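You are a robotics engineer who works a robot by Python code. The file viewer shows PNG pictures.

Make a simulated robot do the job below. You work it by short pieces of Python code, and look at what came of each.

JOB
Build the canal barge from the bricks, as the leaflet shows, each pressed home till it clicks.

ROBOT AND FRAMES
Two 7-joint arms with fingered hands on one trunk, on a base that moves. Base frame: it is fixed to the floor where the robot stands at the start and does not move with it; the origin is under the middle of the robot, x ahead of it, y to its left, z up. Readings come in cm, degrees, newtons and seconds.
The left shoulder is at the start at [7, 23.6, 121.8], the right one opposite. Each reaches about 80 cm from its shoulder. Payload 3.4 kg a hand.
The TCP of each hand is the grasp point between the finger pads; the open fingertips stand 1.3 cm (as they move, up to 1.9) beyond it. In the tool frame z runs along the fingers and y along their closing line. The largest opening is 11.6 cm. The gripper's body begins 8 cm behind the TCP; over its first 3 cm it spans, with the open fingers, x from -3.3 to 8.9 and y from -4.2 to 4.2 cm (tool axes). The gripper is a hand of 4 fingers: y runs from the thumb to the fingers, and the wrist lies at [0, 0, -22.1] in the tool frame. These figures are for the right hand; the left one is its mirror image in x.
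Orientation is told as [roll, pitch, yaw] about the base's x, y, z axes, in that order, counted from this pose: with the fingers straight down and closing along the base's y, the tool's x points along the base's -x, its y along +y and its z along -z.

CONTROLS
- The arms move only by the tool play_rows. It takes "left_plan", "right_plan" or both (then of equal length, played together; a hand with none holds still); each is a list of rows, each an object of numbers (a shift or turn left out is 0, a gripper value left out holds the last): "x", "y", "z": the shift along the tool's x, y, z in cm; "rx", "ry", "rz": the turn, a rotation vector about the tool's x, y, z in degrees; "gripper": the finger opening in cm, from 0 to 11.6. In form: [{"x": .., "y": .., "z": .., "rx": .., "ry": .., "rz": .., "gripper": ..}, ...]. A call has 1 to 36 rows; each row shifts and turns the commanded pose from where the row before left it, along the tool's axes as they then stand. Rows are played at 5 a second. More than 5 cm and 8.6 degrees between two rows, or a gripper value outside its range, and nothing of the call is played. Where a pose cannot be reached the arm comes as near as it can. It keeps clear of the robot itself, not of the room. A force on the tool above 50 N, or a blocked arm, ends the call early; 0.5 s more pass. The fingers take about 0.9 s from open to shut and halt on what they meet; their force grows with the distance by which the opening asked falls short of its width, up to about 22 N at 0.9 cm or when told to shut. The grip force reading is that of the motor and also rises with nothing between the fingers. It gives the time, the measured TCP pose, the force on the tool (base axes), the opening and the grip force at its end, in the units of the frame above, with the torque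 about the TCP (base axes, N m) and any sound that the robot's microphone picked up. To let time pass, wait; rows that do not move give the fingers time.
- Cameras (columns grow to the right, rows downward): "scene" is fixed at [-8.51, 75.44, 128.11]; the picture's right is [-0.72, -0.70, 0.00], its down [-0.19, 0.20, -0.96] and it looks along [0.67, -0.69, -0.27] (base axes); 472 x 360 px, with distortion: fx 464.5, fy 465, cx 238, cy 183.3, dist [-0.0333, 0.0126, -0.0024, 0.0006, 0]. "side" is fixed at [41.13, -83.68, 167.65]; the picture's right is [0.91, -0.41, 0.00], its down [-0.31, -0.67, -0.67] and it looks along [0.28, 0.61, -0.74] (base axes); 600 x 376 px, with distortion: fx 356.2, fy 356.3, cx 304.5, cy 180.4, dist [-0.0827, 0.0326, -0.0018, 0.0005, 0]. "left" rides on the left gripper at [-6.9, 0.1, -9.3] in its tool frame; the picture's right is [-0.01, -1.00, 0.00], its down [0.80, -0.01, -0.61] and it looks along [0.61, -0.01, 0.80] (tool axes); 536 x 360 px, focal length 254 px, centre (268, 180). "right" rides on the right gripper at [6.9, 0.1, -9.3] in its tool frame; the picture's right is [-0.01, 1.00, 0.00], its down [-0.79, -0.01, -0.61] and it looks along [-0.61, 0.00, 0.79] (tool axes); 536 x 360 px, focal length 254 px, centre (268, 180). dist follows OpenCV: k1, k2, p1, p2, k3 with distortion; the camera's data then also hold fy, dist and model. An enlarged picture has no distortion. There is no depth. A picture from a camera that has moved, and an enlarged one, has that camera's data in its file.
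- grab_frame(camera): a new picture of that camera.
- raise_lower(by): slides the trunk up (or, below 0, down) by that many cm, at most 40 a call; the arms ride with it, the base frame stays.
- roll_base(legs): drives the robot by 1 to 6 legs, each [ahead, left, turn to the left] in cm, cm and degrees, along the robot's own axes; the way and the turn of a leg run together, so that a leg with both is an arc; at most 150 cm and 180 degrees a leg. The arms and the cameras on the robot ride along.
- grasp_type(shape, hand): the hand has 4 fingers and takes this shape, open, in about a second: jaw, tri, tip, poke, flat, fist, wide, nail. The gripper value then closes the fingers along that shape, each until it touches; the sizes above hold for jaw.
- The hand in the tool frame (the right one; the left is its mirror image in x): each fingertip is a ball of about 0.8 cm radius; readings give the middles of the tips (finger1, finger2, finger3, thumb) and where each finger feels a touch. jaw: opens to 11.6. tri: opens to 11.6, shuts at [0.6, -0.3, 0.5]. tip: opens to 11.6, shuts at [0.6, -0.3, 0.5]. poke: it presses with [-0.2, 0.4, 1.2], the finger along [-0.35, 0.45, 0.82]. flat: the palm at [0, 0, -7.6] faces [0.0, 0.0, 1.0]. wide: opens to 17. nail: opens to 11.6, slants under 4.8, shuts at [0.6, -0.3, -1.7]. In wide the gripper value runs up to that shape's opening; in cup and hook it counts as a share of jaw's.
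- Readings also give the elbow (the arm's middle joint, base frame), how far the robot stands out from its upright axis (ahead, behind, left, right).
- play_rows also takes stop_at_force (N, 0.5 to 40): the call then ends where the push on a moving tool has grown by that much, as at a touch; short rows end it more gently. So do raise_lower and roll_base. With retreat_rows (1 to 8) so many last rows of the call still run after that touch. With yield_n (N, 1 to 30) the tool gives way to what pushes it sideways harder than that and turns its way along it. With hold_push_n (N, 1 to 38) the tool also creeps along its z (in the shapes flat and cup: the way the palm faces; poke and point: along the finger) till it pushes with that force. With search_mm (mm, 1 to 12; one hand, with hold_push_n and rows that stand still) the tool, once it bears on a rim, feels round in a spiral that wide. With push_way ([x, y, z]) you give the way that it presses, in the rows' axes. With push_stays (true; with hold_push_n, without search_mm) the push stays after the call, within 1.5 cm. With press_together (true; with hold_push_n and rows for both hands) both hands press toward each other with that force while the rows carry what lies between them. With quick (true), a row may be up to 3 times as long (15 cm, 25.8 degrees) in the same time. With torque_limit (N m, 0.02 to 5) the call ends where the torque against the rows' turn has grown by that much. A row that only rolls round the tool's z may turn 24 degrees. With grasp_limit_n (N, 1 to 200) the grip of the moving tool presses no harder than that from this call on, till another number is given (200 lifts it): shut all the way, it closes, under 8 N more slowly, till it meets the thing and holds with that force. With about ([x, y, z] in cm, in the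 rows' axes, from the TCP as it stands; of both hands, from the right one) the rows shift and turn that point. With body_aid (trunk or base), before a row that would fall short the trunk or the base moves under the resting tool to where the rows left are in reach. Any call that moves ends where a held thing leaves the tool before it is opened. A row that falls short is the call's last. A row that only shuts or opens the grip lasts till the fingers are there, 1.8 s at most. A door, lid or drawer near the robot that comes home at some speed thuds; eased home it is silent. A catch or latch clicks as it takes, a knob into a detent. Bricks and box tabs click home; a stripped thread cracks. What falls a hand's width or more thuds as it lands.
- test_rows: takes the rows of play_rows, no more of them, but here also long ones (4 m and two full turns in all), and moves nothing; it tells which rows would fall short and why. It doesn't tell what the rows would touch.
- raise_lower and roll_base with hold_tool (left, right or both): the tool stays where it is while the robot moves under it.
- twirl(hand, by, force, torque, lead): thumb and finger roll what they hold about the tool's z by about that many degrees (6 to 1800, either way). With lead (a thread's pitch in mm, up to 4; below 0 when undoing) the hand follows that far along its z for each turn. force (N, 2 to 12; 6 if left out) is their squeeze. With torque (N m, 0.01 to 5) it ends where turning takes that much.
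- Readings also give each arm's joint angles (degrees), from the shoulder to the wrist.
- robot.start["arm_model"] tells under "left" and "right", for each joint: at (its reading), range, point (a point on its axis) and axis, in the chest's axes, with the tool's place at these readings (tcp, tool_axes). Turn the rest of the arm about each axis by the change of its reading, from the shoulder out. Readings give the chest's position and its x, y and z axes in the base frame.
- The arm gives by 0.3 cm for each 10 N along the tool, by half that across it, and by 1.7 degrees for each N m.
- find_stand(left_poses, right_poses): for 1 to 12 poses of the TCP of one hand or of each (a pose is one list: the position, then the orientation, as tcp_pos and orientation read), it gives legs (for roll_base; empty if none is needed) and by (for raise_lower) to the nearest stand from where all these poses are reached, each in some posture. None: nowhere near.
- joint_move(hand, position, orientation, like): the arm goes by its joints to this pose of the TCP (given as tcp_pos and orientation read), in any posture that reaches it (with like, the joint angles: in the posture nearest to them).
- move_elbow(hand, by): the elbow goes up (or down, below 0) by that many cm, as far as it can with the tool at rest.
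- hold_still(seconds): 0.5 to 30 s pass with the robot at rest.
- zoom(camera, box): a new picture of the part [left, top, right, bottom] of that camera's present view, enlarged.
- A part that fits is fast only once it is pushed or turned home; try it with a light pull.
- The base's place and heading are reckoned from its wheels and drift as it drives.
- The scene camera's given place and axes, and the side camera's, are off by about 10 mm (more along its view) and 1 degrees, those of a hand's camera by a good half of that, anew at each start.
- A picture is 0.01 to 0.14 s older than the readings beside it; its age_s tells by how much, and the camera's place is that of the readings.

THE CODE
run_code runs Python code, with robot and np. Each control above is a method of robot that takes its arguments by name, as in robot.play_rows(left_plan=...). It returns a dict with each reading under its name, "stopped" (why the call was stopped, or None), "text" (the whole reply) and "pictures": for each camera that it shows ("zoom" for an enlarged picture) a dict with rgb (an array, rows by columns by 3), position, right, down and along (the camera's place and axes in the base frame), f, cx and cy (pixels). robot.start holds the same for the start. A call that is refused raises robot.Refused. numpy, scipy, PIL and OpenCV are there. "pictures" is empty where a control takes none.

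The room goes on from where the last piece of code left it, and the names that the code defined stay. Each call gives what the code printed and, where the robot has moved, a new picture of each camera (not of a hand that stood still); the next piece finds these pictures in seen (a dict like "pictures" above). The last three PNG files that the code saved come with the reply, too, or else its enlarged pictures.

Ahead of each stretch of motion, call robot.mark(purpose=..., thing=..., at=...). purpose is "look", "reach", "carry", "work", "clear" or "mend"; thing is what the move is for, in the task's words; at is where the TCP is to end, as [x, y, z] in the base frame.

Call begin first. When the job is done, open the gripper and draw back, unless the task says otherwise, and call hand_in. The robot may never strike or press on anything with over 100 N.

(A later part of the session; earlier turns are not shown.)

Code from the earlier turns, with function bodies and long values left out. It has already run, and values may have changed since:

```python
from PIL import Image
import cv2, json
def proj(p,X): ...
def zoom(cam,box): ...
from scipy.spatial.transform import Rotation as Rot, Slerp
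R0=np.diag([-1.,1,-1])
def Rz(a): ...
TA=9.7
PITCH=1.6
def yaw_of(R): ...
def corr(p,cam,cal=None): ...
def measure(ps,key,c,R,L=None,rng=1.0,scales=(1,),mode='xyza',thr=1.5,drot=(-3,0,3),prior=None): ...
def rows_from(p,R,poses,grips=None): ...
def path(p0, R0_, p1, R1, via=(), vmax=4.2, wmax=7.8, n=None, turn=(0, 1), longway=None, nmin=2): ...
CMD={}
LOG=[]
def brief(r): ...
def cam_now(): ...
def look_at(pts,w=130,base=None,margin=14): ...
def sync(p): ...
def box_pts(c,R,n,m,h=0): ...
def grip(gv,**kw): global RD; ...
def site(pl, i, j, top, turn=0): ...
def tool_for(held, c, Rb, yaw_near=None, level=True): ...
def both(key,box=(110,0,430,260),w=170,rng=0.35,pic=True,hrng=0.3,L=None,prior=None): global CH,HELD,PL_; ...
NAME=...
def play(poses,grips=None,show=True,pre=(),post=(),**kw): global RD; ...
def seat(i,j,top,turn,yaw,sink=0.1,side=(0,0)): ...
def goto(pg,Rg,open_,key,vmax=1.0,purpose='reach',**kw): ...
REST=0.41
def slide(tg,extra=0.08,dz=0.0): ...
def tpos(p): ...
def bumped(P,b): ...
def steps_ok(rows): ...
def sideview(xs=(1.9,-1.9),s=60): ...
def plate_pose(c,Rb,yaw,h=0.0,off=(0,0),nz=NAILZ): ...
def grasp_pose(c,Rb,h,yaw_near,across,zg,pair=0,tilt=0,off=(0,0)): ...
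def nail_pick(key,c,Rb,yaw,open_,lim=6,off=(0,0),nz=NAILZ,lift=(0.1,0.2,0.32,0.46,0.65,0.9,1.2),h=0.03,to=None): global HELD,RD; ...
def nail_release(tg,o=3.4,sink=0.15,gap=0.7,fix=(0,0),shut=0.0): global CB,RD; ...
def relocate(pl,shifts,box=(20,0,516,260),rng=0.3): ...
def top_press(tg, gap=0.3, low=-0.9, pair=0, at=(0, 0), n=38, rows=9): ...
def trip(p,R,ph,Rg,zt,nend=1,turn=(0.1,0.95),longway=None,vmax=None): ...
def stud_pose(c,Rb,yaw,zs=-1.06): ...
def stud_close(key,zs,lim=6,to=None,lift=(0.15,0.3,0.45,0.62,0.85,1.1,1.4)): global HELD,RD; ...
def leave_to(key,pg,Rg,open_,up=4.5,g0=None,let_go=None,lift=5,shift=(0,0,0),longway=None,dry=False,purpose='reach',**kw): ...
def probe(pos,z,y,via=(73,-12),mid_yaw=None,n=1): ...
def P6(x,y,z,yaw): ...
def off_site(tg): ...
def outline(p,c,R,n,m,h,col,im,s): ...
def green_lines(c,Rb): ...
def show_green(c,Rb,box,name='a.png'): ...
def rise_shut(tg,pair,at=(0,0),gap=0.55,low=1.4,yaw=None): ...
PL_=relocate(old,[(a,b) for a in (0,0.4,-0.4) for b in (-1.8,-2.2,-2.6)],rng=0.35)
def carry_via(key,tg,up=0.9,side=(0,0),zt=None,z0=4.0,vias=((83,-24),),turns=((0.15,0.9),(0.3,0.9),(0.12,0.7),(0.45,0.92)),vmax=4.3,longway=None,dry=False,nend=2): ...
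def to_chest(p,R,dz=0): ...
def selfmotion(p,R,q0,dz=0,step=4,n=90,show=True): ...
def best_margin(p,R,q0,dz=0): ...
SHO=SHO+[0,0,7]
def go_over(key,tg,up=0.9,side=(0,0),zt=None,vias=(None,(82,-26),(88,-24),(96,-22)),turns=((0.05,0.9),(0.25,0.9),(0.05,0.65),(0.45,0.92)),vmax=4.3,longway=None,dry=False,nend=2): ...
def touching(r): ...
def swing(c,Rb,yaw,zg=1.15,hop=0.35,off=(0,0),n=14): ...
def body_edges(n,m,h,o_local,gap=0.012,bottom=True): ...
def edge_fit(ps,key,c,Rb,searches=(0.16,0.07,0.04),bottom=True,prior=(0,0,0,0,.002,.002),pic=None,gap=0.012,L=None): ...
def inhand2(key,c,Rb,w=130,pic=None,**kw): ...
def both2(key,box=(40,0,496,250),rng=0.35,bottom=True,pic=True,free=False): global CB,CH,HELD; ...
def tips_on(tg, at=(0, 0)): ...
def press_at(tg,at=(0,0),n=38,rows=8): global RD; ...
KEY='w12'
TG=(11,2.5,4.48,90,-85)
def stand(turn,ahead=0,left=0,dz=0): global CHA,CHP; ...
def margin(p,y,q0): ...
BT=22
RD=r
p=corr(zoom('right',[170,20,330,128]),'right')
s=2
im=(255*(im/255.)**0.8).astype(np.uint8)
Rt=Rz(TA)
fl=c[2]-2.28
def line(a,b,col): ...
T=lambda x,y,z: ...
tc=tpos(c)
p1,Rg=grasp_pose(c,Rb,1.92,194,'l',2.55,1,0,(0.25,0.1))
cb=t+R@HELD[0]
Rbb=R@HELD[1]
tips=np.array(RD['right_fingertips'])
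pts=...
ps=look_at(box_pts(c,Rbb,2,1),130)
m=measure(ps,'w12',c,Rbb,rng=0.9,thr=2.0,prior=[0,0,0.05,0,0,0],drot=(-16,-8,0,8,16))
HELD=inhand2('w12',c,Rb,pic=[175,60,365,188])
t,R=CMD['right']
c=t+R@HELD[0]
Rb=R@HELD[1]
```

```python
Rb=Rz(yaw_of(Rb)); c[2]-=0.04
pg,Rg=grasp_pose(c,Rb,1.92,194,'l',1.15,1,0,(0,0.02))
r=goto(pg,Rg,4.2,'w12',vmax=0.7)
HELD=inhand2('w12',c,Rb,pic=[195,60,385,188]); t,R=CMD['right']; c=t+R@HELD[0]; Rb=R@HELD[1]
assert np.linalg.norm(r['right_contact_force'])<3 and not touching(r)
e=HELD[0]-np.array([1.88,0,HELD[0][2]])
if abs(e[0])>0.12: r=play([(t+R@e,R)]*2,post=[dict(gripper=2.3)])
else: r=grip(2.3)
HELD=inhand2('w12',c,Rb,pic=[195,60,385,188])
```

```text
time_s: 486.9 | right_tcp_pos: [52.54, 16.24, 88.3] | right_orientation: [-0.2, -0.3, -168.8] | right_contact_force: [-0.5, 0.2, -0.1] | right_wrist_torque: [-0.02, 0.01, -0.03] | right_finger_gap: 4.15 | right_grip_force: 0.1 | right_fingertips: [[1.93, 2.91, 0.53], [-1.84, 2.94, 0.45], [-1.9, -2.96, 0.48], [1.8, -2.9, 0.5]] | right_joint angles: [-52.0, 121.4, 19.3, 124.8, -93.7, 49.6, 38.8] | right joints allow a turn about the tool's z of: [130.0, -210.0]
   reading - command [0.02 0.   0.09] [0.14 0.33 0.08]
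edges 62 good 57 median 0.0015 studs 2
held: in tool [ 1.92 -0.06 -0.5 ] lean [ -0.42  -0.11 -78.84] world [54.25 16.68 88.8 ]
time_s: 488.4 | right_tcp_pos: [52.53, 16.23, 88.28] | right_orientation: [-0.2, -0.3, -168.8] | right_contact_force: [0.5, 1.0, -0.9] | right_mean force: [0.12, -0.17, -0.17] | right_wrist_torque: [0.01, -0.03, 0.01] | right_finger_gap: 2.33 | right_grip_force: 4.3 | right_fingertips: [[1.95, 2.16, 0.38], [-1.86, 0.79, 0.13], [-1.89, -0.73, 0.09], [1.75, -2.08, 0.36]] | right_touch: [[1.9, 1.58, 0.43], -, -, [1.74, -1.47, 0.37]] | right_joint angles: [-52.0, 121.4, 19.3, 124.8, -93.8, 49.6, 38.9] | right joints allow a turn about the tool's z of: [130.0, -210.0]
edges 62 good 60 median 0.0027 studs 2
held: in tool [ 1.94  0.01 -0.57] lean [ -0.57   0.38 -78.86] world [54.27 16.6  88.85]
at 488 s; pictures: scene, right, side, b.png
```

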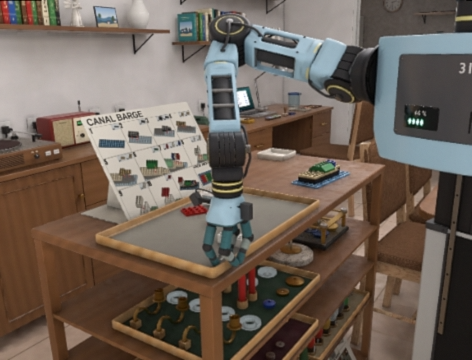

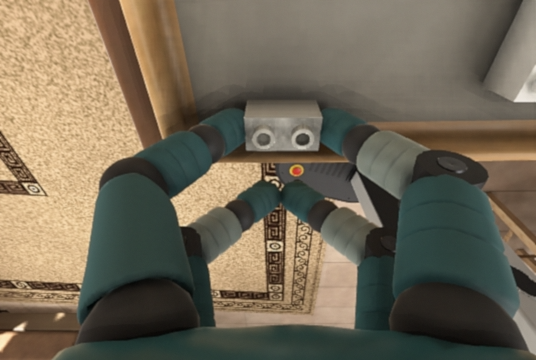

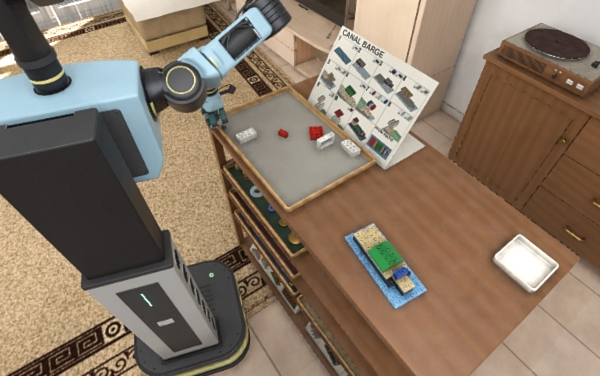

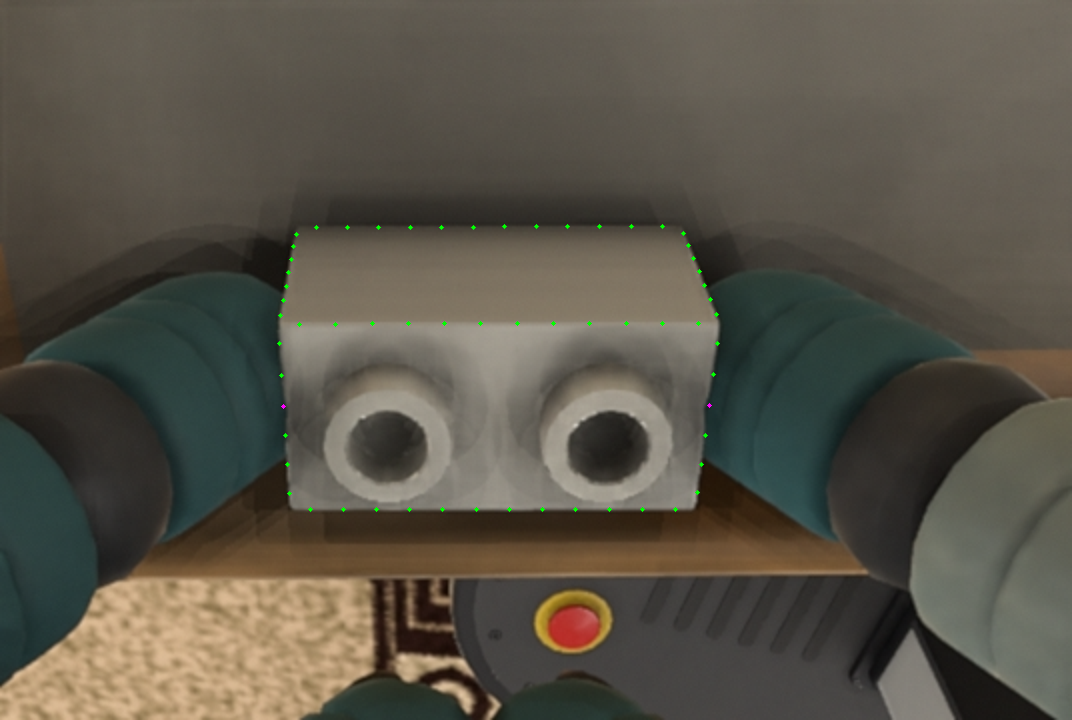

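```python
ct,Rt=site(PL_,*TG[:4]); pt,Rt_=tool_for(HELD,ct,Rt,TG[4])
robot.mark(purpose='carry',thing=NAME['w12'],at=pt.round(1).tolist())
t,R=CMD['right']
P=[(t+np.array(v),R) for v in ((0,0,0.3),(0.05,0,1.0),(0.15,0,2.0),(0.6,-0.2,3.2),(1.3,-0.6,4.3),(1.8,-0.9,5.0),(2.0,-1.0,5.2))]
r=play(P); assert touching(r)
r=robot.roll_base(legs=[[0,0,-BT]]); RD=r; LOG.append(r); brief(r); print(r['robot x, y, heading'])
t,R=sync(cam_now()); HELD=inhand2('w12',t+R@HELD[0],R@HELD[1],pic=[195,60,385,188])
ct,Rt=site(PL_,TG[0]+0.55/PITCH,*TG[1:4]); pt,Rt_=tool_for(HELD,ct,Rt,TG[4]); ph=pt+[0,0,REST+0.9]
p,R=CMD['right']; dy=(yaw_of(Rt_@R0.T)-yaw_of(R@R0.T))%360-360; print(dy)
def long_carry(p,R,ph,Rg,zt,dy,n=35,ntail=3,bows=(0,6,12,18,26)):
    # one curve; the turn runs all along and ends before the last rows go straight down
    mid=(p[:2]+ph[:2])/2; out=(mid-SHO[:2])/np.linalg.norm(mid-SHO[:2]); rest=Rot.from_matrix(Rg@(Rz(dy)@R).T).as_rotvec()
    w=np.r_[0.5,np.ones(n-ntail-2),0.5,np.zeros(ntail)]; u=np.cumsum(w)/w.sum()
    for bow in bows:
        via=[np.r_[p[:2],zt]]+([np.r_[mid+out*bow,zt]] if bow else [])+[np.r_[ph[:2],zt]]*3
        P=[(q,Rot.from_rotvec(rest*u[k]).as_matrix()@Rz(dy*u[k])@R) for k,(q,_) in enumerate(path(p,R,ph,Rg,via=via,n=n,longway=dy))]
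        rows=rows_from(p,R,P)
        if not steps_ok(rows): print('steps'); continue
        tr=robot.test_rows(right_plan=rows)['text']
        if tr.startswith('every row'): print('bow',bow); return P
    raise RuntimeError(tr[:600])
P=long_carry(p,R,ph,Rt_,97.5,dy,n=36,ntail=2)
for q,Rq in P[1::2]: print(np.round(q,1),round(yaw_of(Rq@R0.T)))
```

```text
time_s: 490.4 | right_tcp_pos: [54.47, 15.26, 93.29] | right_orientation: [-0.1, -0.4, -168.7] | right_contact_force: [0.4, -0.2, -0.7] | right_wrist_torque: [0.02, 0.02, 0.0] | right_finger_gap: 2.44 | right_grip_force: 3.2 | right_fingertips: [[1.88, 2.15, 0.54], [-1.86, 1.58, 0.24], [-1.87, -1.42, 0.32], [1.81, -2.22, 0.52]] | right_touch: [[1.91, 1.54, 0.56], -, -, [1.86, -1.61, 0.54]] | right_joint angles: [-34.2, 112.1, 12.1, 129.2, -89.6, 60.5, 31.2] | right joints allow a turn about the tool's z of: [140.0, -200.0]
   reading - command [ 0.11  0.02 -0.21] [-0.02 -0.07  0.24]
time_s: 492.3 | right_tcp_pos: [63.68, -0.41, 93.42] | right_orientation: [0.0, -0.4, 168.6] | right_contact_force: [-0.4, 0.6, 0.0] | right_wrist_torque: [-0.01, 0.01, -0.01] | right_finger_gap: 2.42 | right_grip_force: 3.2 | right_fingertips: [[1.88, 2.15, 0.54], [-1.86, 1.65, 0.3], [-2.02, -1.46, 0.4], [1.81, -2.22, 0.52]] | right_touch: [[1.9, 1.61, 0.53], -, -, [1.8, -1.58, 0.49]] | right_joint angles: [-33.0, 112.0, 11.4, 130.9, -90.4, 61.0, 33.0]
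[20.38, -15.33, 62.2]
edges 61 good 60 median 0.0041 studs 2
held: in tool [ 1.95 -0.03 -0.51] lean [  -0.57   -0.6  -101.27] world [65.68 -0.74 93.84]
-253.8508804677567
bow 0
[63.8 -0.7 93.8] 157
[64.2 -2.2 94.4] 142
[64.9 -4.8 95. ] 126
[65.8 -8.5 95.5] 111
[ 66.9 -13.1  95.9] 96
[ 68.1 -17.9  96.2] 80
[ 69.3 -22.7  96.5] 65
[ 70.5 -27.6  96.7] 49
[ 71.7 -32.4  96.9] 34
[ 72.9 -37.2  97. ] 19
[ 74.1 -42.   97.1] 3
[ 75.3 -46.8  97.2] -12
[ 76.5 -51.6  97.2] -27
[ 77.7 -56.3  97. ] -43
[ 78.6 -60.   96.5] -58
[ 79.  -61.5  94.5] -74
[ 79.  -61.5  92.8] -85
[ 79.  -61.5  92.3] -85
at 492 s; pictures: scene, right, left, side, b.png
```

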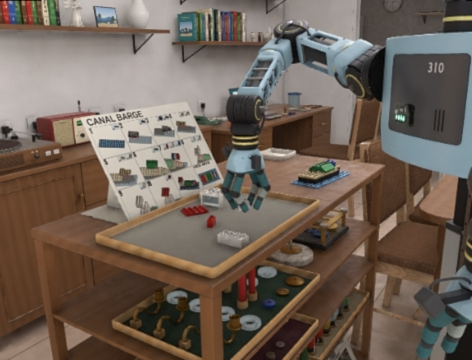

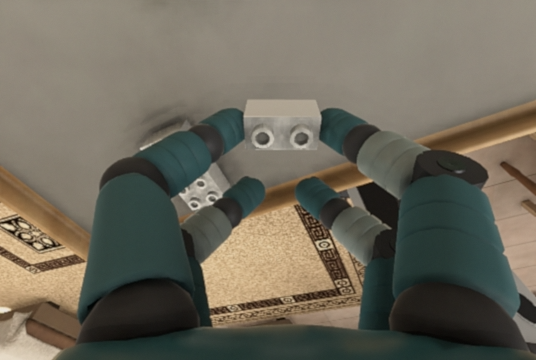

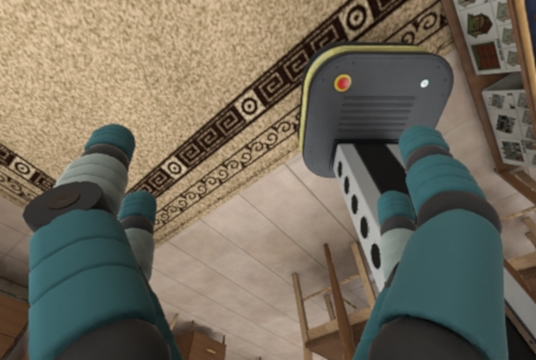

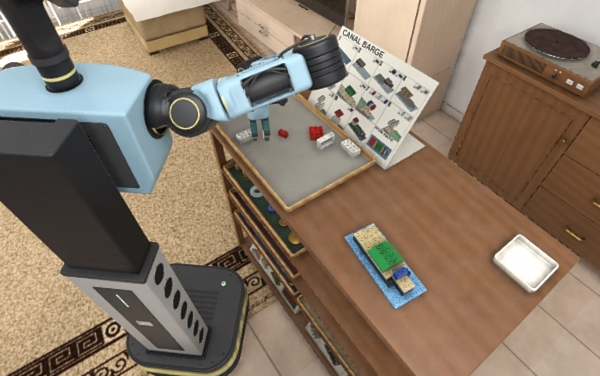

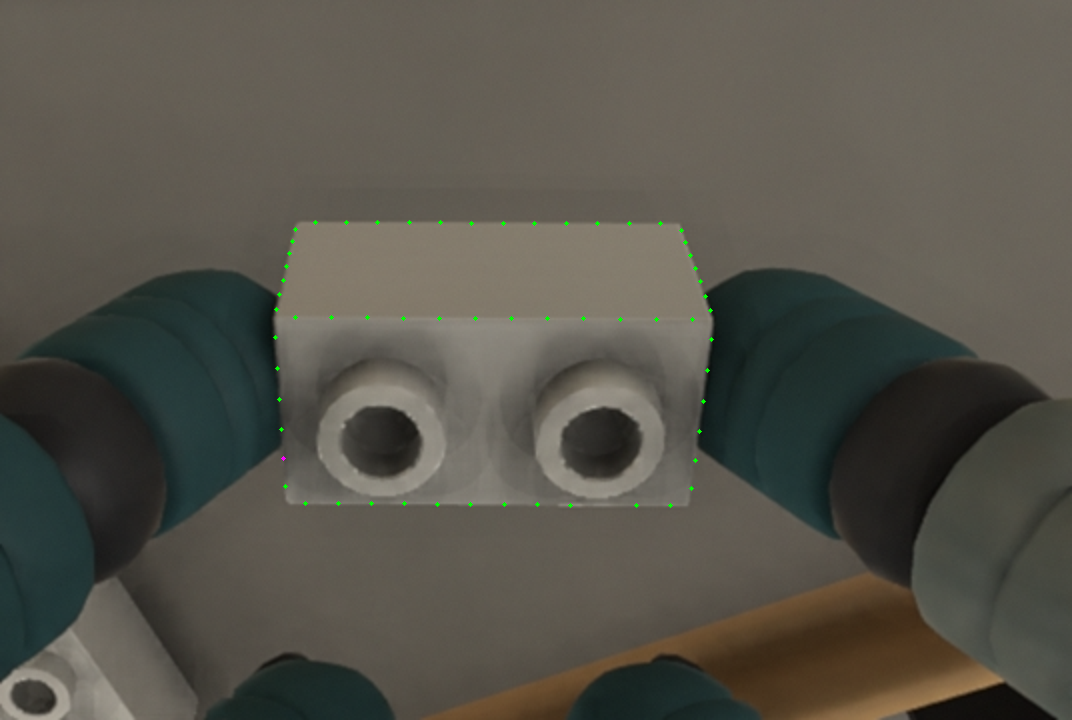

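```python
ct,Rt=site(PL_,TG[0]+0.4/PITCH,*TG[1:4]); pt,Rt_=tool_for(HELD,ct,Rt,TG[4]); ph=pt+[0,0,REST+2.2]
P=long_carry(p,R,ph,Rt_,97.5,dy,n=35,ntail=1)
r=play(P)
PL0=(PL_[0].copy(),PL_[1].copy())
PL_=relocate(PL0,[(0,0),(0.5,0),(-0.5,0),(0,0.5),(0,-0.5)])
both2('w12')
```

```text
bow 0
time_s: 500.6 | right_tcp_pos: [78.97, -61.2, 94.08] | right_orientation: [-0.3, 0.0, -85.2] | right_contact_force: [0.2, -0.2, -0.5] | right_wrist_torque: [0.0, -0.01, -0.01] | right_finger_gap: 2.49 | right_grip_force: 4.3 | right_fingertips: [[1.88, 2.15, 0.54], [-1.92, 1.28, 0.33], [-1.9, -1.27, 0.14], [1.81, -2.22, 0.52]] | right_touch: [[1.83, 1.63, 0.54], -, -, [1.78, -1.59, 0.48]] | right_joint angles: [-53.0, 37.7, 103.6, 60.6, -135.3, 103.8, 146.1] | right joints allow a turn about the tool's z of: [30.0, -320.0]
   reading - command [-0.03  0.15  0.49] [-0.14 -0.17 -0.01]
(0, 0) 19 0.0064 [ 0.12  0.07 -0.09]
code54:6: RuntimeWarning: Mean of empty slice.
  mid=L[[d[0] for d in det]].mean(0); L0=L-mid; cm=c+R@mid
numpy/_core/_methods.py:136: RuntimeWarning: invalid value encountered in divide
  ret = um.true_divide(
model: studs 19 res 0.006 moved [ 0.   -0.   -0.01] lean [ -0.01   0.09 -85.08]
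edges 62 good 58 median 0.0025 studs 2
held: in tool [ 1.87 -0.06 -0.49] lean [0.81 0.22 4.9 ] world [ 78.75 -59.41  94.35]
top off [0.244, -0.138, 2.971] foot off [0.216, -0.147] turn [89.98  0.21  0.71]
at 501 s; pictures: scene, right, side, b.png, a.png
```

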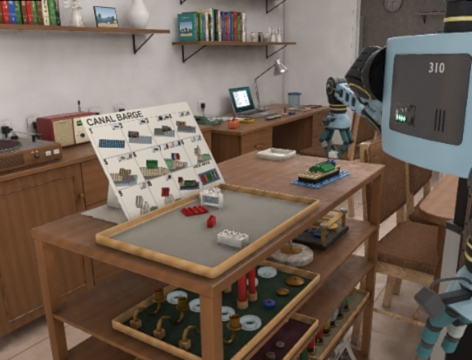

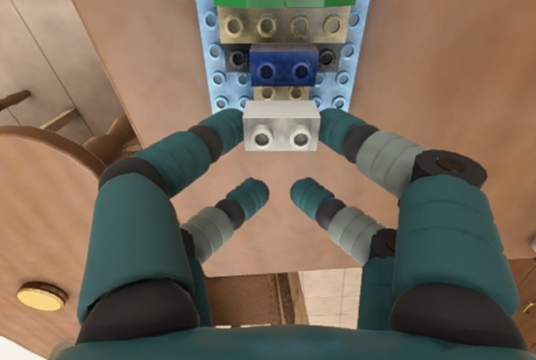

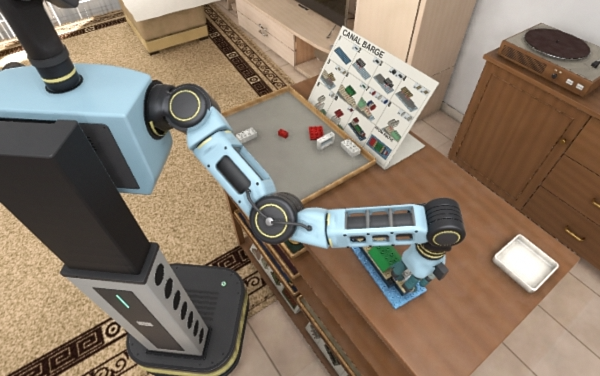

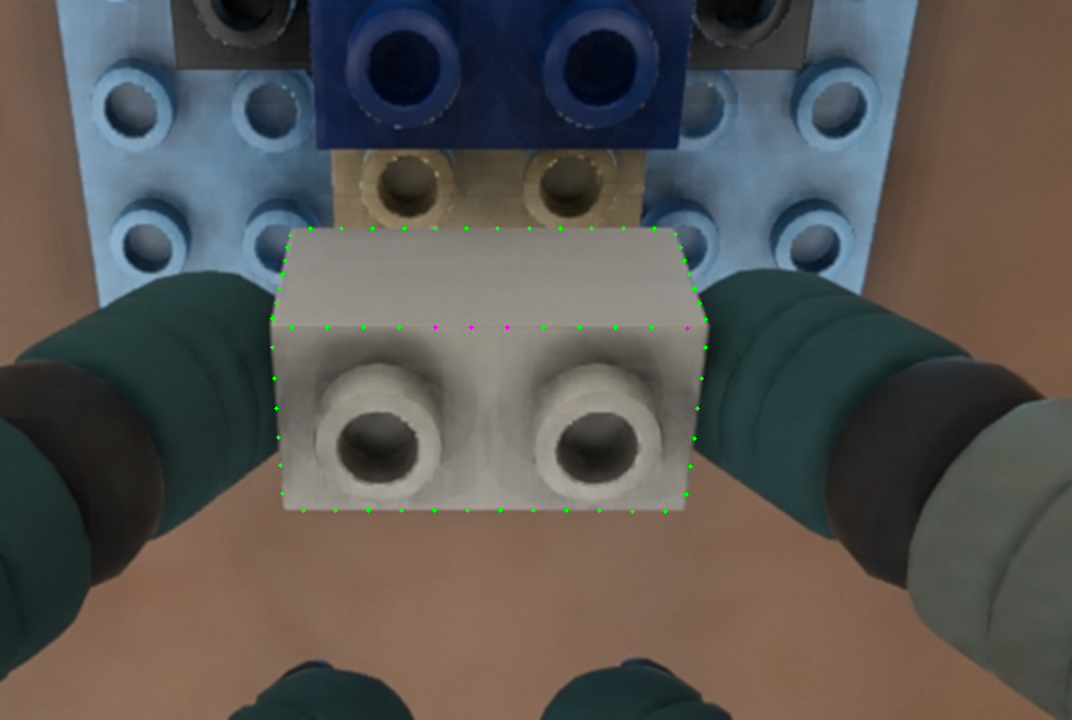

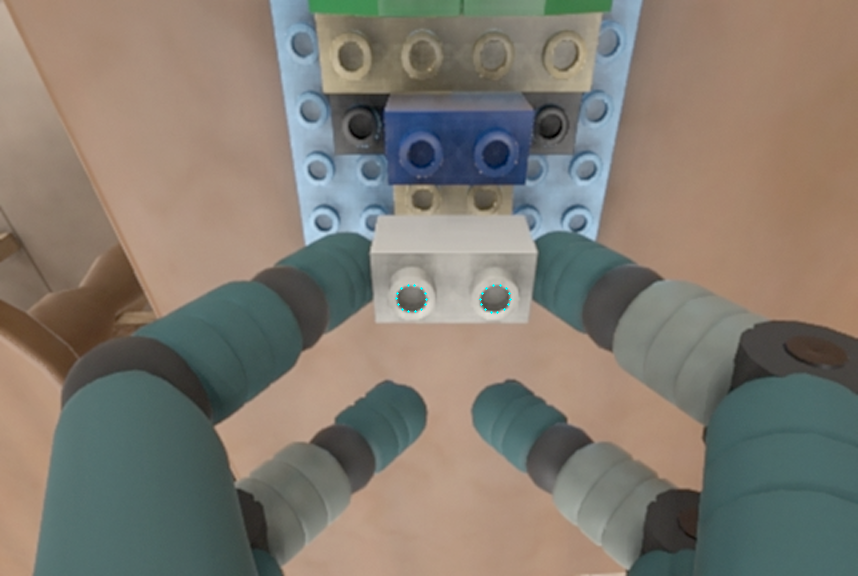

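```python
def lower_to(tg,h,side=(0,0)):
    i,j,top,turn,yaw=tg; ct,Rt=site(PL_,i+side[0]/PITCH,j+side[1]/PITCH,top+h,turn); pt,Rt_=tool_for(HELD,ct,Rt,yaw); p,R=CMD['right']
    P=path(p,R,pt,Rt_,via=[np.r_[pt[:2],p[2]]],vmax=0.9,turn=(0,.6),nmin=3)
    robot.mark(purpose='carry',thing=NAME[KEY],at=np.round(pt-[0,0,h-0.35],1).tolist())
    return play(P)
r=lower_to(TG,0.8,side=(0.2,0))
both2('w12',bottom=False)
```

```text
time_s: 502.7 | right_tcp_pos: [78.98, -61.21, 91.88] | right_orientation: [-0.1, -0.6, -85.2] | right_contact_force: [0.2, 0.2, 0.1] | right_wrist_torque: [0.0, 0.01, 0.0] | right_finger_gap: 2.49 | right_grip_force: 3.9 | right_fingertips: [[1.88, 2.15, 0.54], [-1.92, 1.28, 0.33], [-1.9, -1.27, 0.14], [1.81, -2.22, 0.52]] | right_touch: [[1.88, 1.62, 0.54], -, -, [1.86, -1.6, 0.58]] | right_joint angles: [-51.4, 36.5, 101.1, 60.4, -135.9, 100.7, 146.1] | right joints allow a turn about the tool's z of: [40.0, -320.0]
   reading - command [-0.12  0.    0.17] [ 0.   -0.01 -0.02]
model: studs 14 res 0.0058 moved [-0.05 -0.04  0.06] lean [ -0.01  -0.02 -85.21]
edges 50 good 49 median 0.0036 studs 2
held: in tool [ 1.9  -0.06 -0.51] lean [-0.96  0.04  4.75] world [ 78.69 -59.39  92.31]
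top off [0.204, -0.126, 0.856] foot off [0.241, -0.128] turn [89.96  0.03 -0.94]
at 503 s; pictures: scene, right, side, b.png, a.png
```

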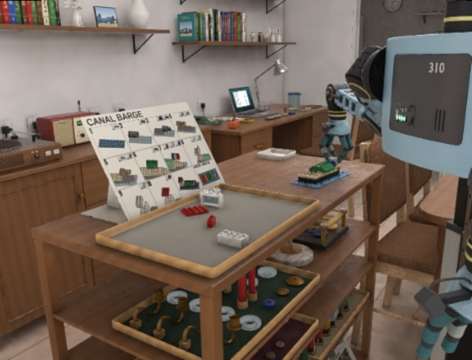

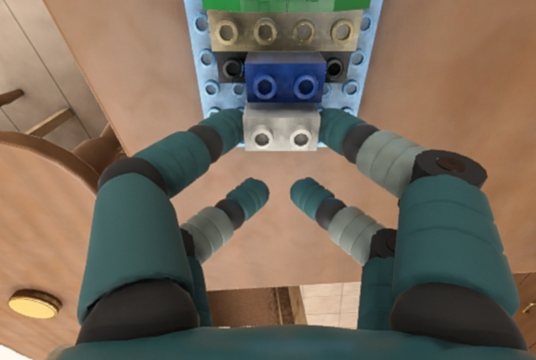

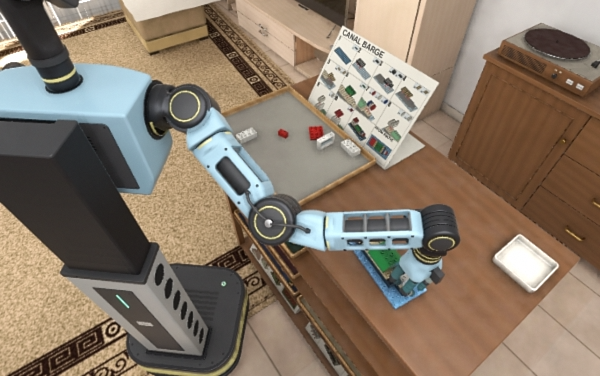

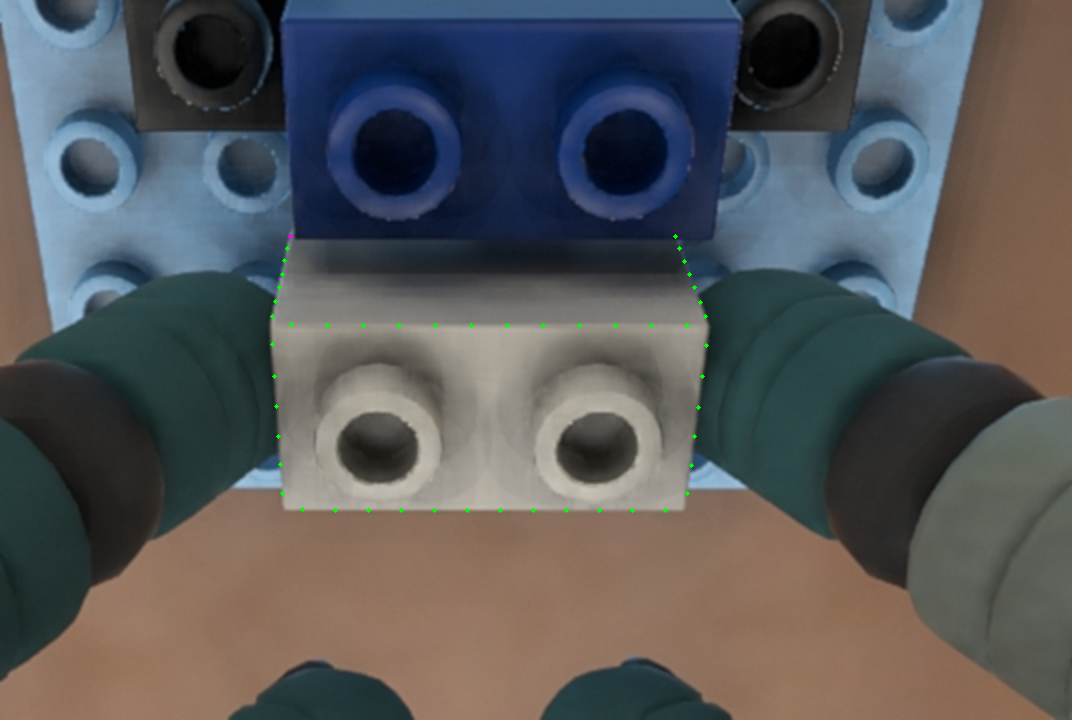

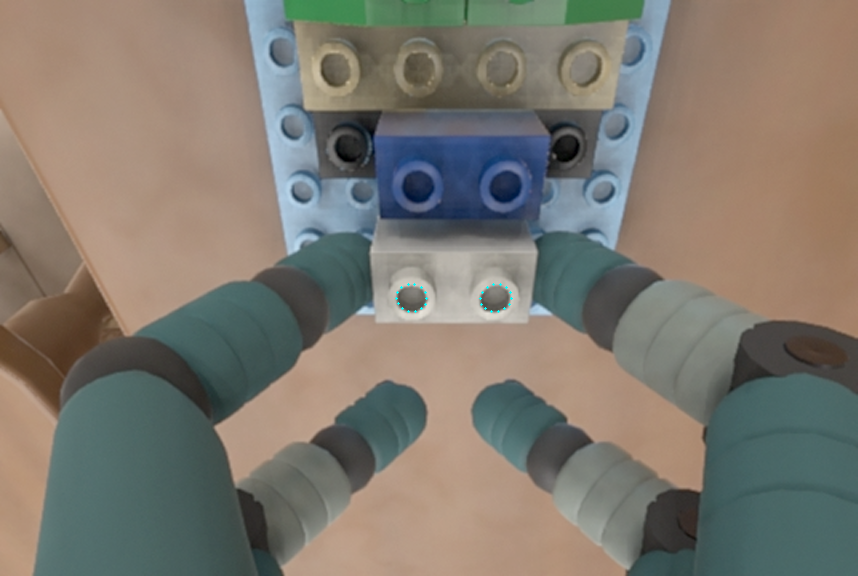

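```python
HELD=(HELD[0],CMD['right'][1].T@PL_[1]@Rz(90))   # the lean is not measured well without the foot edge; take it as upright
r=seat(*TG,sink=0.08,side=(0.0,0.04))
both2('w12',bottom=False)
```

```text
time_s: 504.1 | right_tcp_pos: [79.02, -61.11, 91.39] | right_orientation: [-0.1, -0.6, -85.2] | right_contact_force: [0.0, -0.6, 2.2] | right_wrist_torque: [0.07, 0.03, 0.0] | right_finger_gap: 2.48 | right_grip_force: 3.7 | right_fingertips: [[1.88, 2.15, 0.54], [-1.92, 1.28, 0.33], [-1.9, -1.27, 0.14], [1.81, -2.22, 0.52]] | right_touch: [[1.93, 1.61, 0.5], -, -, [1.76, -1.6, 0.54]] | right_joint angles: [-51.0, 36.7, 100.4, 59.7, -135.9, 100.0, 146.0] | right joints allow a turn about the tool's z of: [40.0, -320.0]
   reading - command [-0.03 -0.04  0.17] [0.01 0.03 0.1 ]
model: studs 14 res 0.0059 moved [-0.01  0.    0.09] lean [  0.11  -0.05 -85.14]
edges 46 good 44 median 0.0021 studs 2
held: in tool [ 1.89 -0.04 -0.56] lean [-0.65  0.63  4.72] world [ 78.83 -59.31  92.01]
top off [0.136, 0.026, 0.456] foot off [0.159, -0.003] turn [89.87  0.74 -0.6 ]
at 504 s; pictures: scene, right, side, b.png, a.png
```

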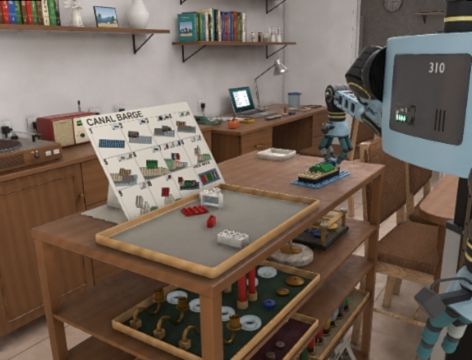

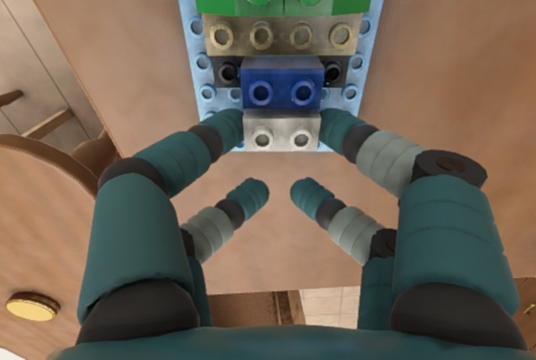

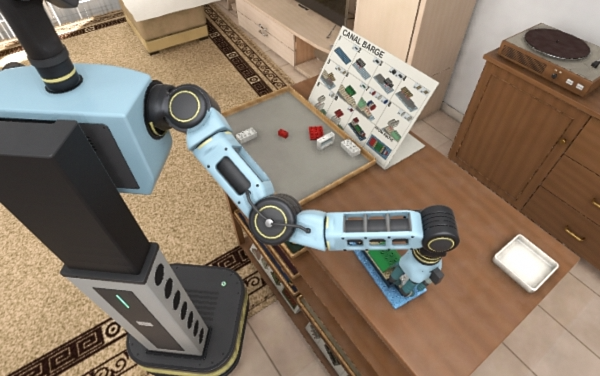

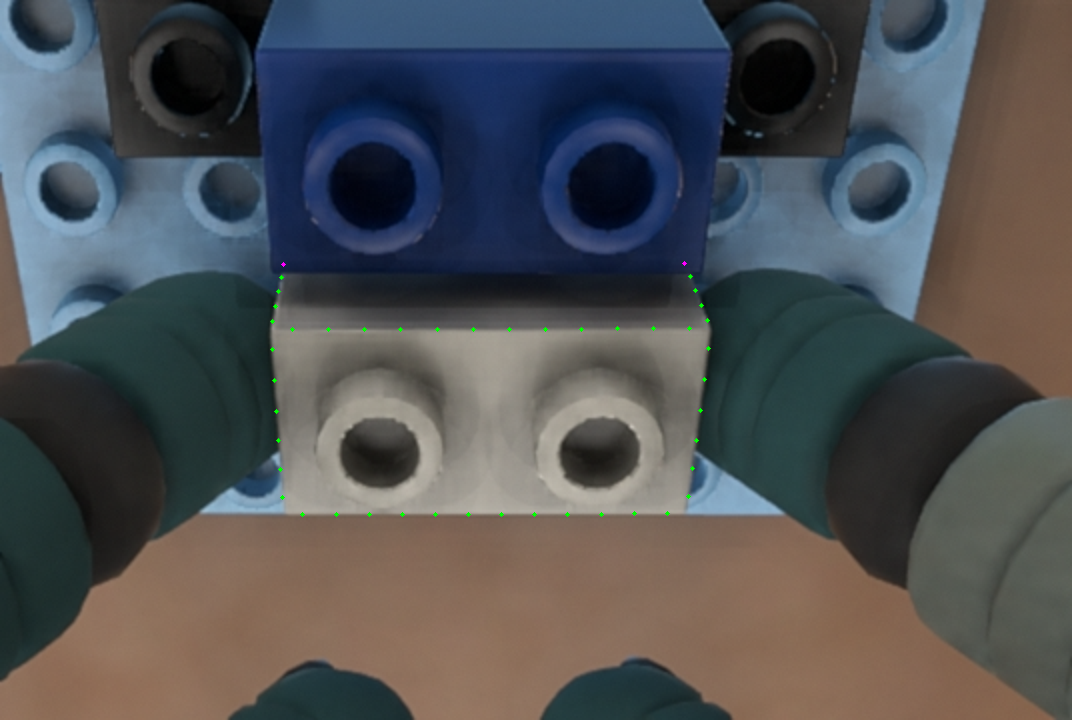

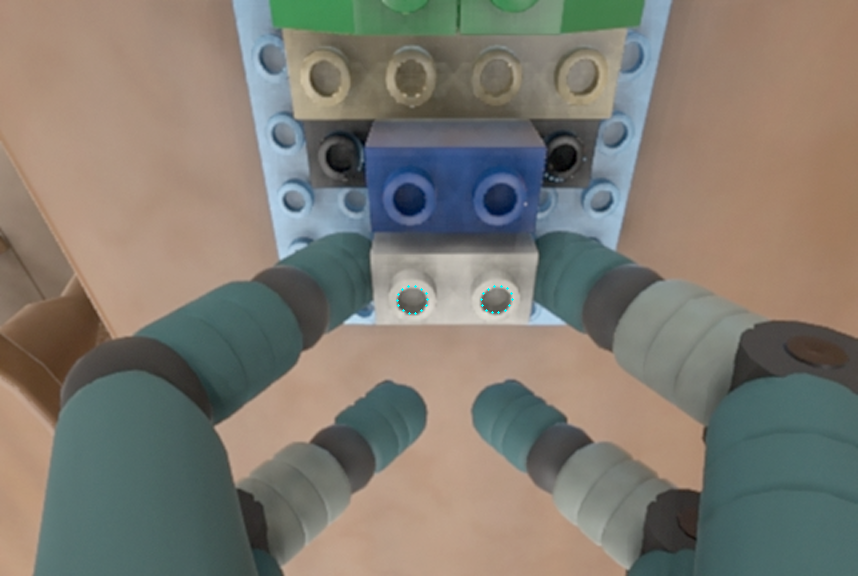

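```python
r=slide(TG,0.08,dz=0.02)
both2('w12',bottom=False)
```

```text
slide [-0.14 -0.03  0.  ]
time_s: 505.1 | right_tcp_pos: [79.0, -60.84, 91.24] | right_orientation: [-0.1, -0.6, -85.2] | right_contact_force: [0.1, -0.4, 1.7] | right_wrist_torque: [0.04, 0.02, -0.05] | right_finger_gap: 2.48 | right_grip_force: 3.8 | right_fingertips: [[1.88, 2.15, 0.54], [-1.92, 1.28, 0.33], [-1.9, -1.27, 0.14], [1.81, -2.22, 0.52]] | right_touch: [[1.87, 1.54, 0.53], -, -, [1.84, -1.56, 0.46]] | right_joint angles: [-50.8, 36.3, 100.2, 60.6, -135.9, 100.2, 146.4] | right joints allow a turn about the tool's z of: [40.0, -320.0]
   reading - command [ 0.03  0.14 -0.25] [-0.02  0.09  0.03]
model: studs 14 res 0.0057 moved [ 0.04  0.02 -0.11] lean [  0.07  -0.05 -85.06]
edges 46 good 42 median 0.002 studs 2
held: in tool [ 1.91 -0.04 -0.54] lean [-2.25  0.82  4.46] world [ 78.84 -59.05  91.79]
top off [-0.102, 0.005, 0.353] foot off [-0.015, -0.031] turn [89.52  0.89 -2.21]
at 505 s; pictures: scene, side, b.png, a.png
```

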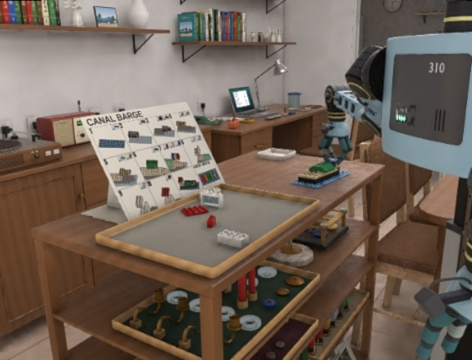

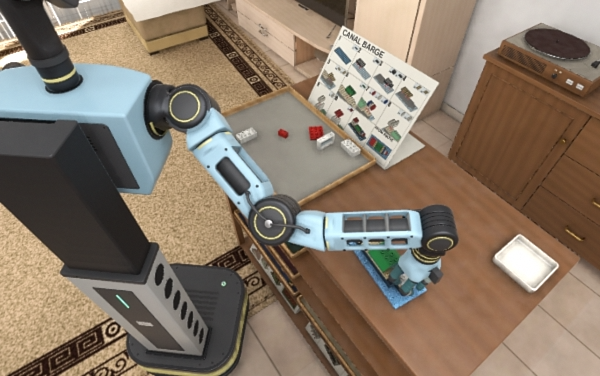

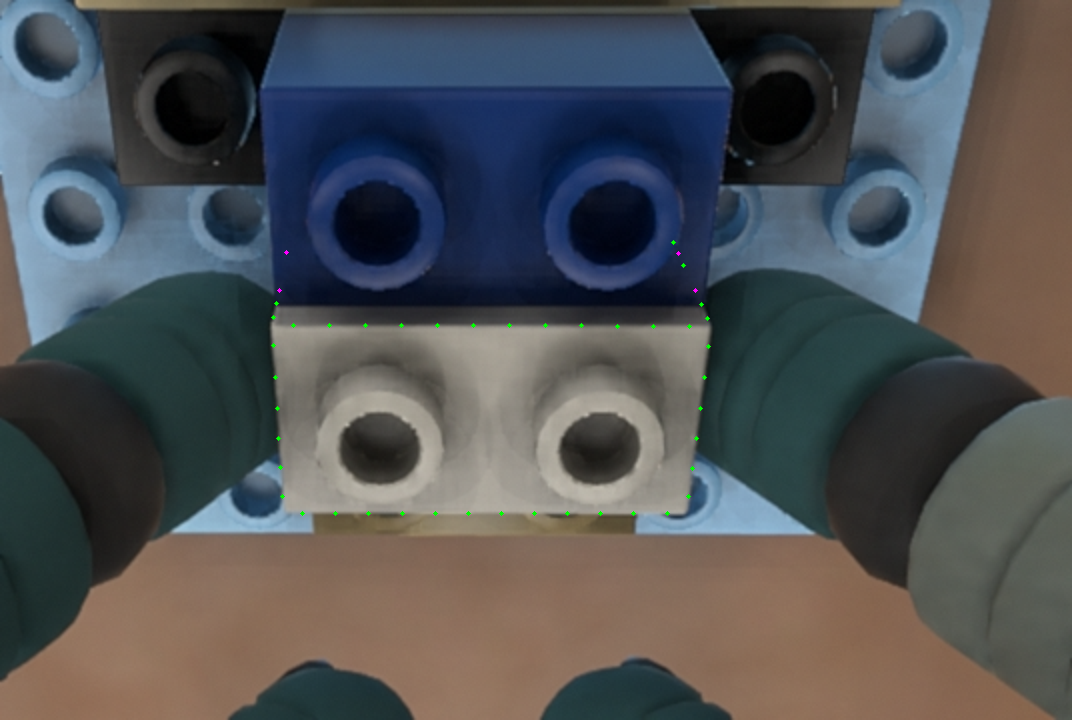

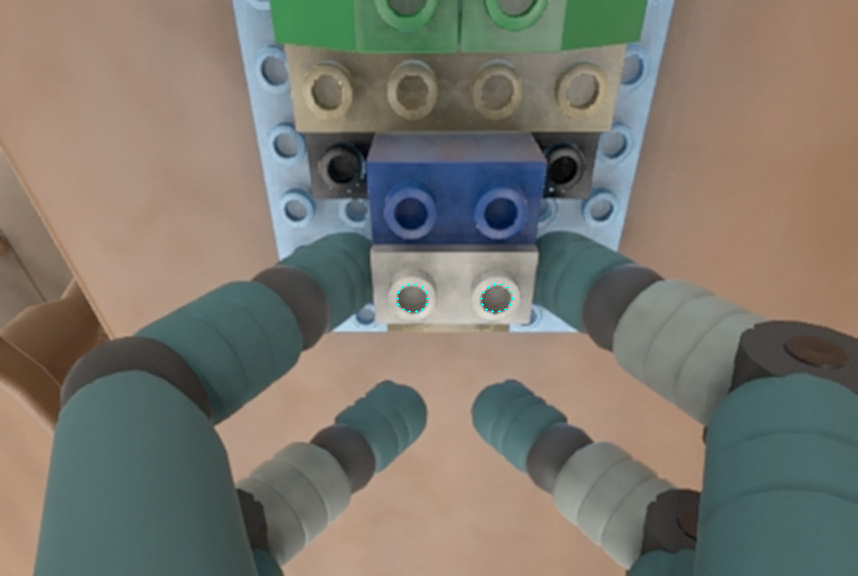

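```python
robot.mark(purpose='work',thing=NAME['w12'],at=np.round(CMD['right'][0]+[0,0,1.5],1).tolist())
r=grip(4.6); assert not touching(r)
both2('w12',bottom=False,free=True)
if np.abs(off_site(TG)[:2]).max()<0.12 and off_site(TG)[2]<0.42:
    r=rise_shut(TG,1,gap=0.6)
    both(None,box=(40,0,496,250),pic=False); print('tips',tips_on(TG))
    Image.fromarray(zoom('right',[170,30,410,191])['rgb']).resize((1072,720),Image.BICUBIC).save('a.png')
```

```text
time_s: 506.5 | right_tcp_pos: [79.03, -60.84, 91.21] | right_orientation: [-0.1, -0.6, -85.2] | right_contact_force: [-0.2, -0.1, -1.0] | right_mean force: [-0.1, -0.31, 0.58] | right_wrist_torque: [-0.04, 0.03, -0.02] | right_finger_gap: 4.61 | right_grip_force: 0.0 | right_fingertips: [[1.93, 3.11, 0.45], [-1.95, 3.15, 0.43], [-1.92, -3.1, 0.5], [1.73, -3.16, 0.55]] | right_joint angles: [-50.7, 36.2, 100.1, 60.7, -135.9, 100.2, 146.5] | right joints allow a turn about the tool's z of: [40.0, -320.0]
model: studs 17 res 0.0055 moved [ 0.02  0.   -0.01] lean [  0.07  -0.01 -85.05]
edges 46 good 41 median 0.0035 studs 2
held: in tool [ 1.91 -0.05 -0.57] lean [-2.4  -0.35  5.14] world [ 78.85 -59.05  91.79]
top off [-0.107, -0.002, 0.365] foot off [-0.012, 0.01] turn [90.19 -0.28 -2.4 ]
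time_s: 509.8 | right_tcp_pos: [78.95, -60.94, 93.78] | right_orientation: [-0.1, 0.2, -85.2] | right_contact_force: [0.3, 0.8, 0.3] | right_wrist_torque: [0.01, 0.01, -0.01] | right_finger_gap: 0.01 | right_grip_force: 21.8 | right_fingertips: [[2.0, 0.62, 0.53], [-1.93, 0.52, 0.44], [-1.91, -0.65, 0.35], [1.78, -0.33, 0.45]] | right_joint angles: [-53.2, 37.2, 102.9, 61.4, -134.3, 103.5, 146.8] | right joints allow a turn about the tool's z of: [40.0, -320.0]
   reading - command [-0.07  0.11  0.  ] [0.19 0.12 0.02]
model: studs 18 res 0.0056 moved [0.01 0.22 0.13] lean [ -0.01  -0.01 -85.13]
tips [-0.04 -0.03  1.56]
at 510 s; pictures: scene, right, side, b.png, a.png
```

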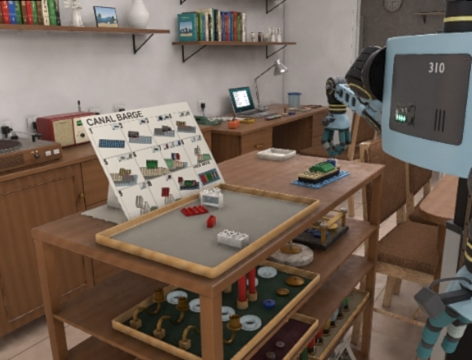

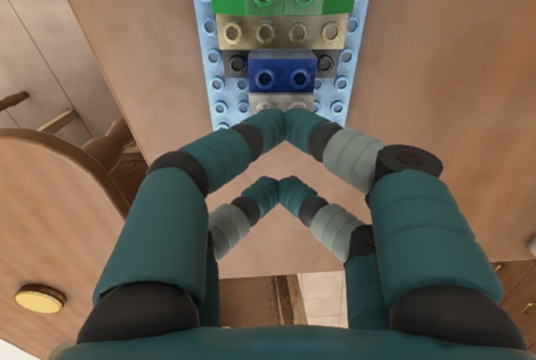

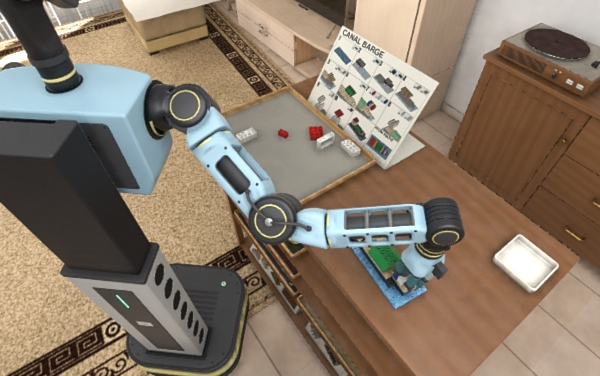

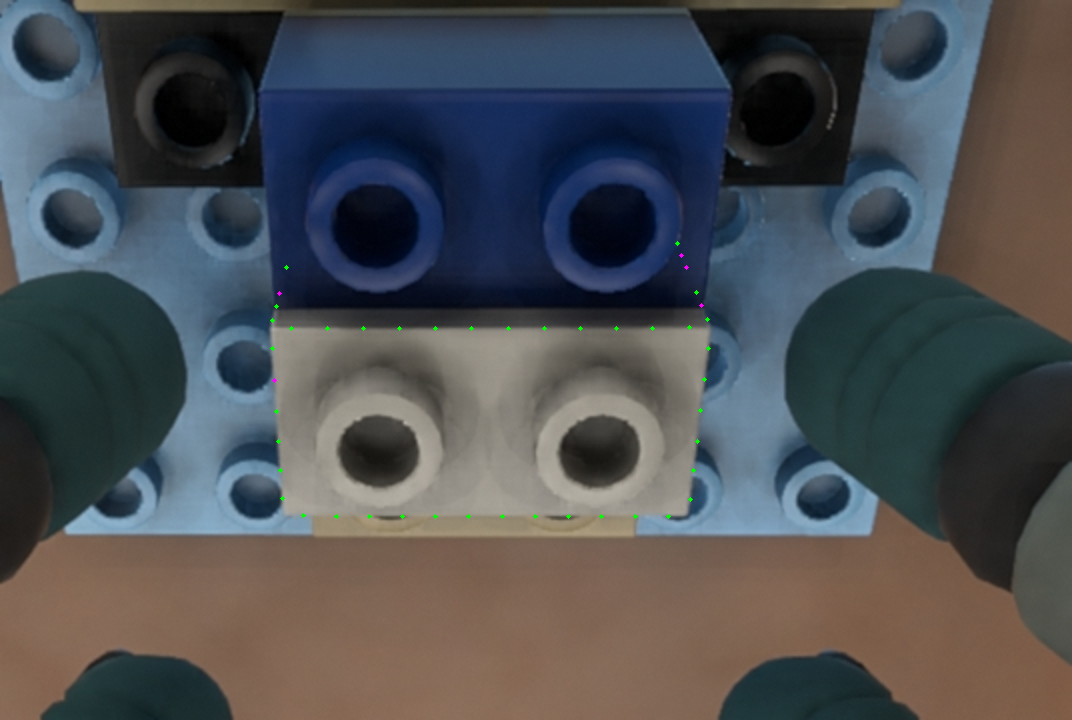

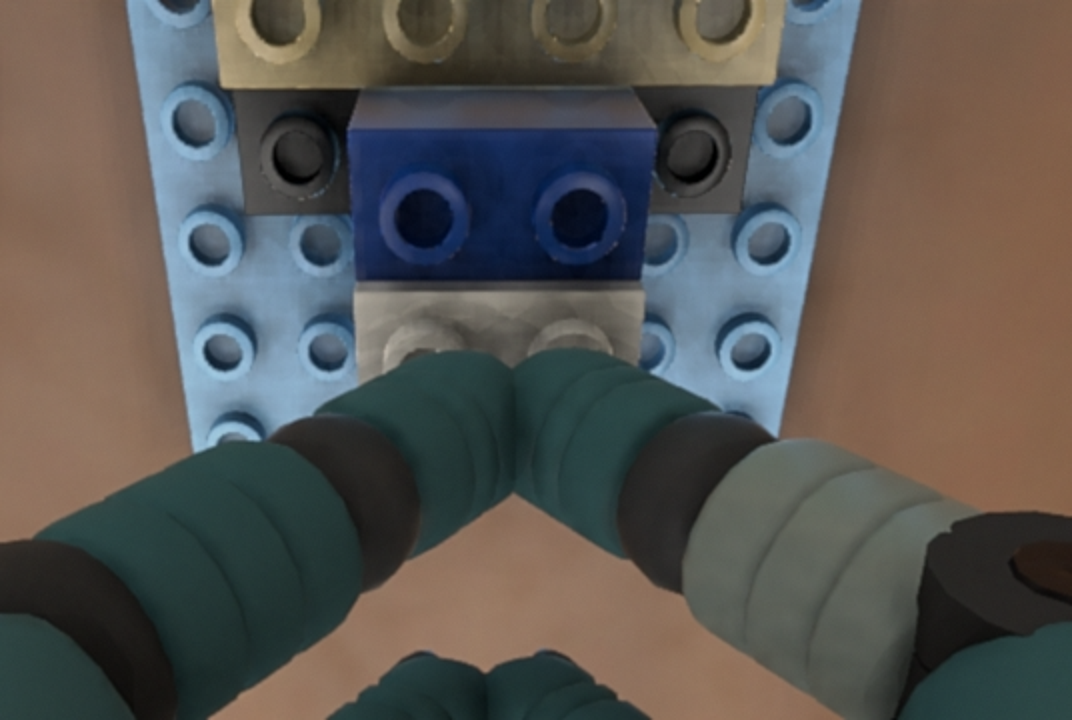

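```python
r=press_at(TG,rows=9)
both(None,box=(40,0,496,250),pic=False); print('tips',tips_on(TG))
Image.fromarray(zoom('right',[170,30,410,191])['rgb']).resize((1072,720),Image.BICUBIC).save('a.png')
Image.fromarray(zoom('scene',[295,150,345,188])['rgb']).resize((944,720),Image.BICUBIC).save('b.png')
```

```text
time_s: 511.9 | right_tcp_pos: [78.96, -60.93, 92.68] | right_orientation: [0.5, 0.4, -85.1] | right_contact_force: [3.2, -5.1, 36.6] | right_mean force: [2.61, -3.63, 21.87] | right_wrist_torque: [0.6, -0.09, -0.07] | right_finger_gap: 0.01 | right_grip_force: 21.7 | right_fingertips: [[1.94, 0.55, 0.32], [-1.93, 0.52, 0.44], [-1.89, -0.51, 0.48], [1.78, -0.33, 0.45]] | right_joint angles: [-52.6, 38.3, 101.5, 57.5, -134.2, 100.5, 145.5] | right joints allow a turn about the tool's z of: [30.0, -320.0] | heard: click
model: studs 18 res 0.006 moved [-0.06 -0.21 -0.06] lean [  0.02  -0.06 -85.17]
tips [-0.03  0.09  0.44]
at 512 s; pictures: scene, right, side, a.png, b.png
```

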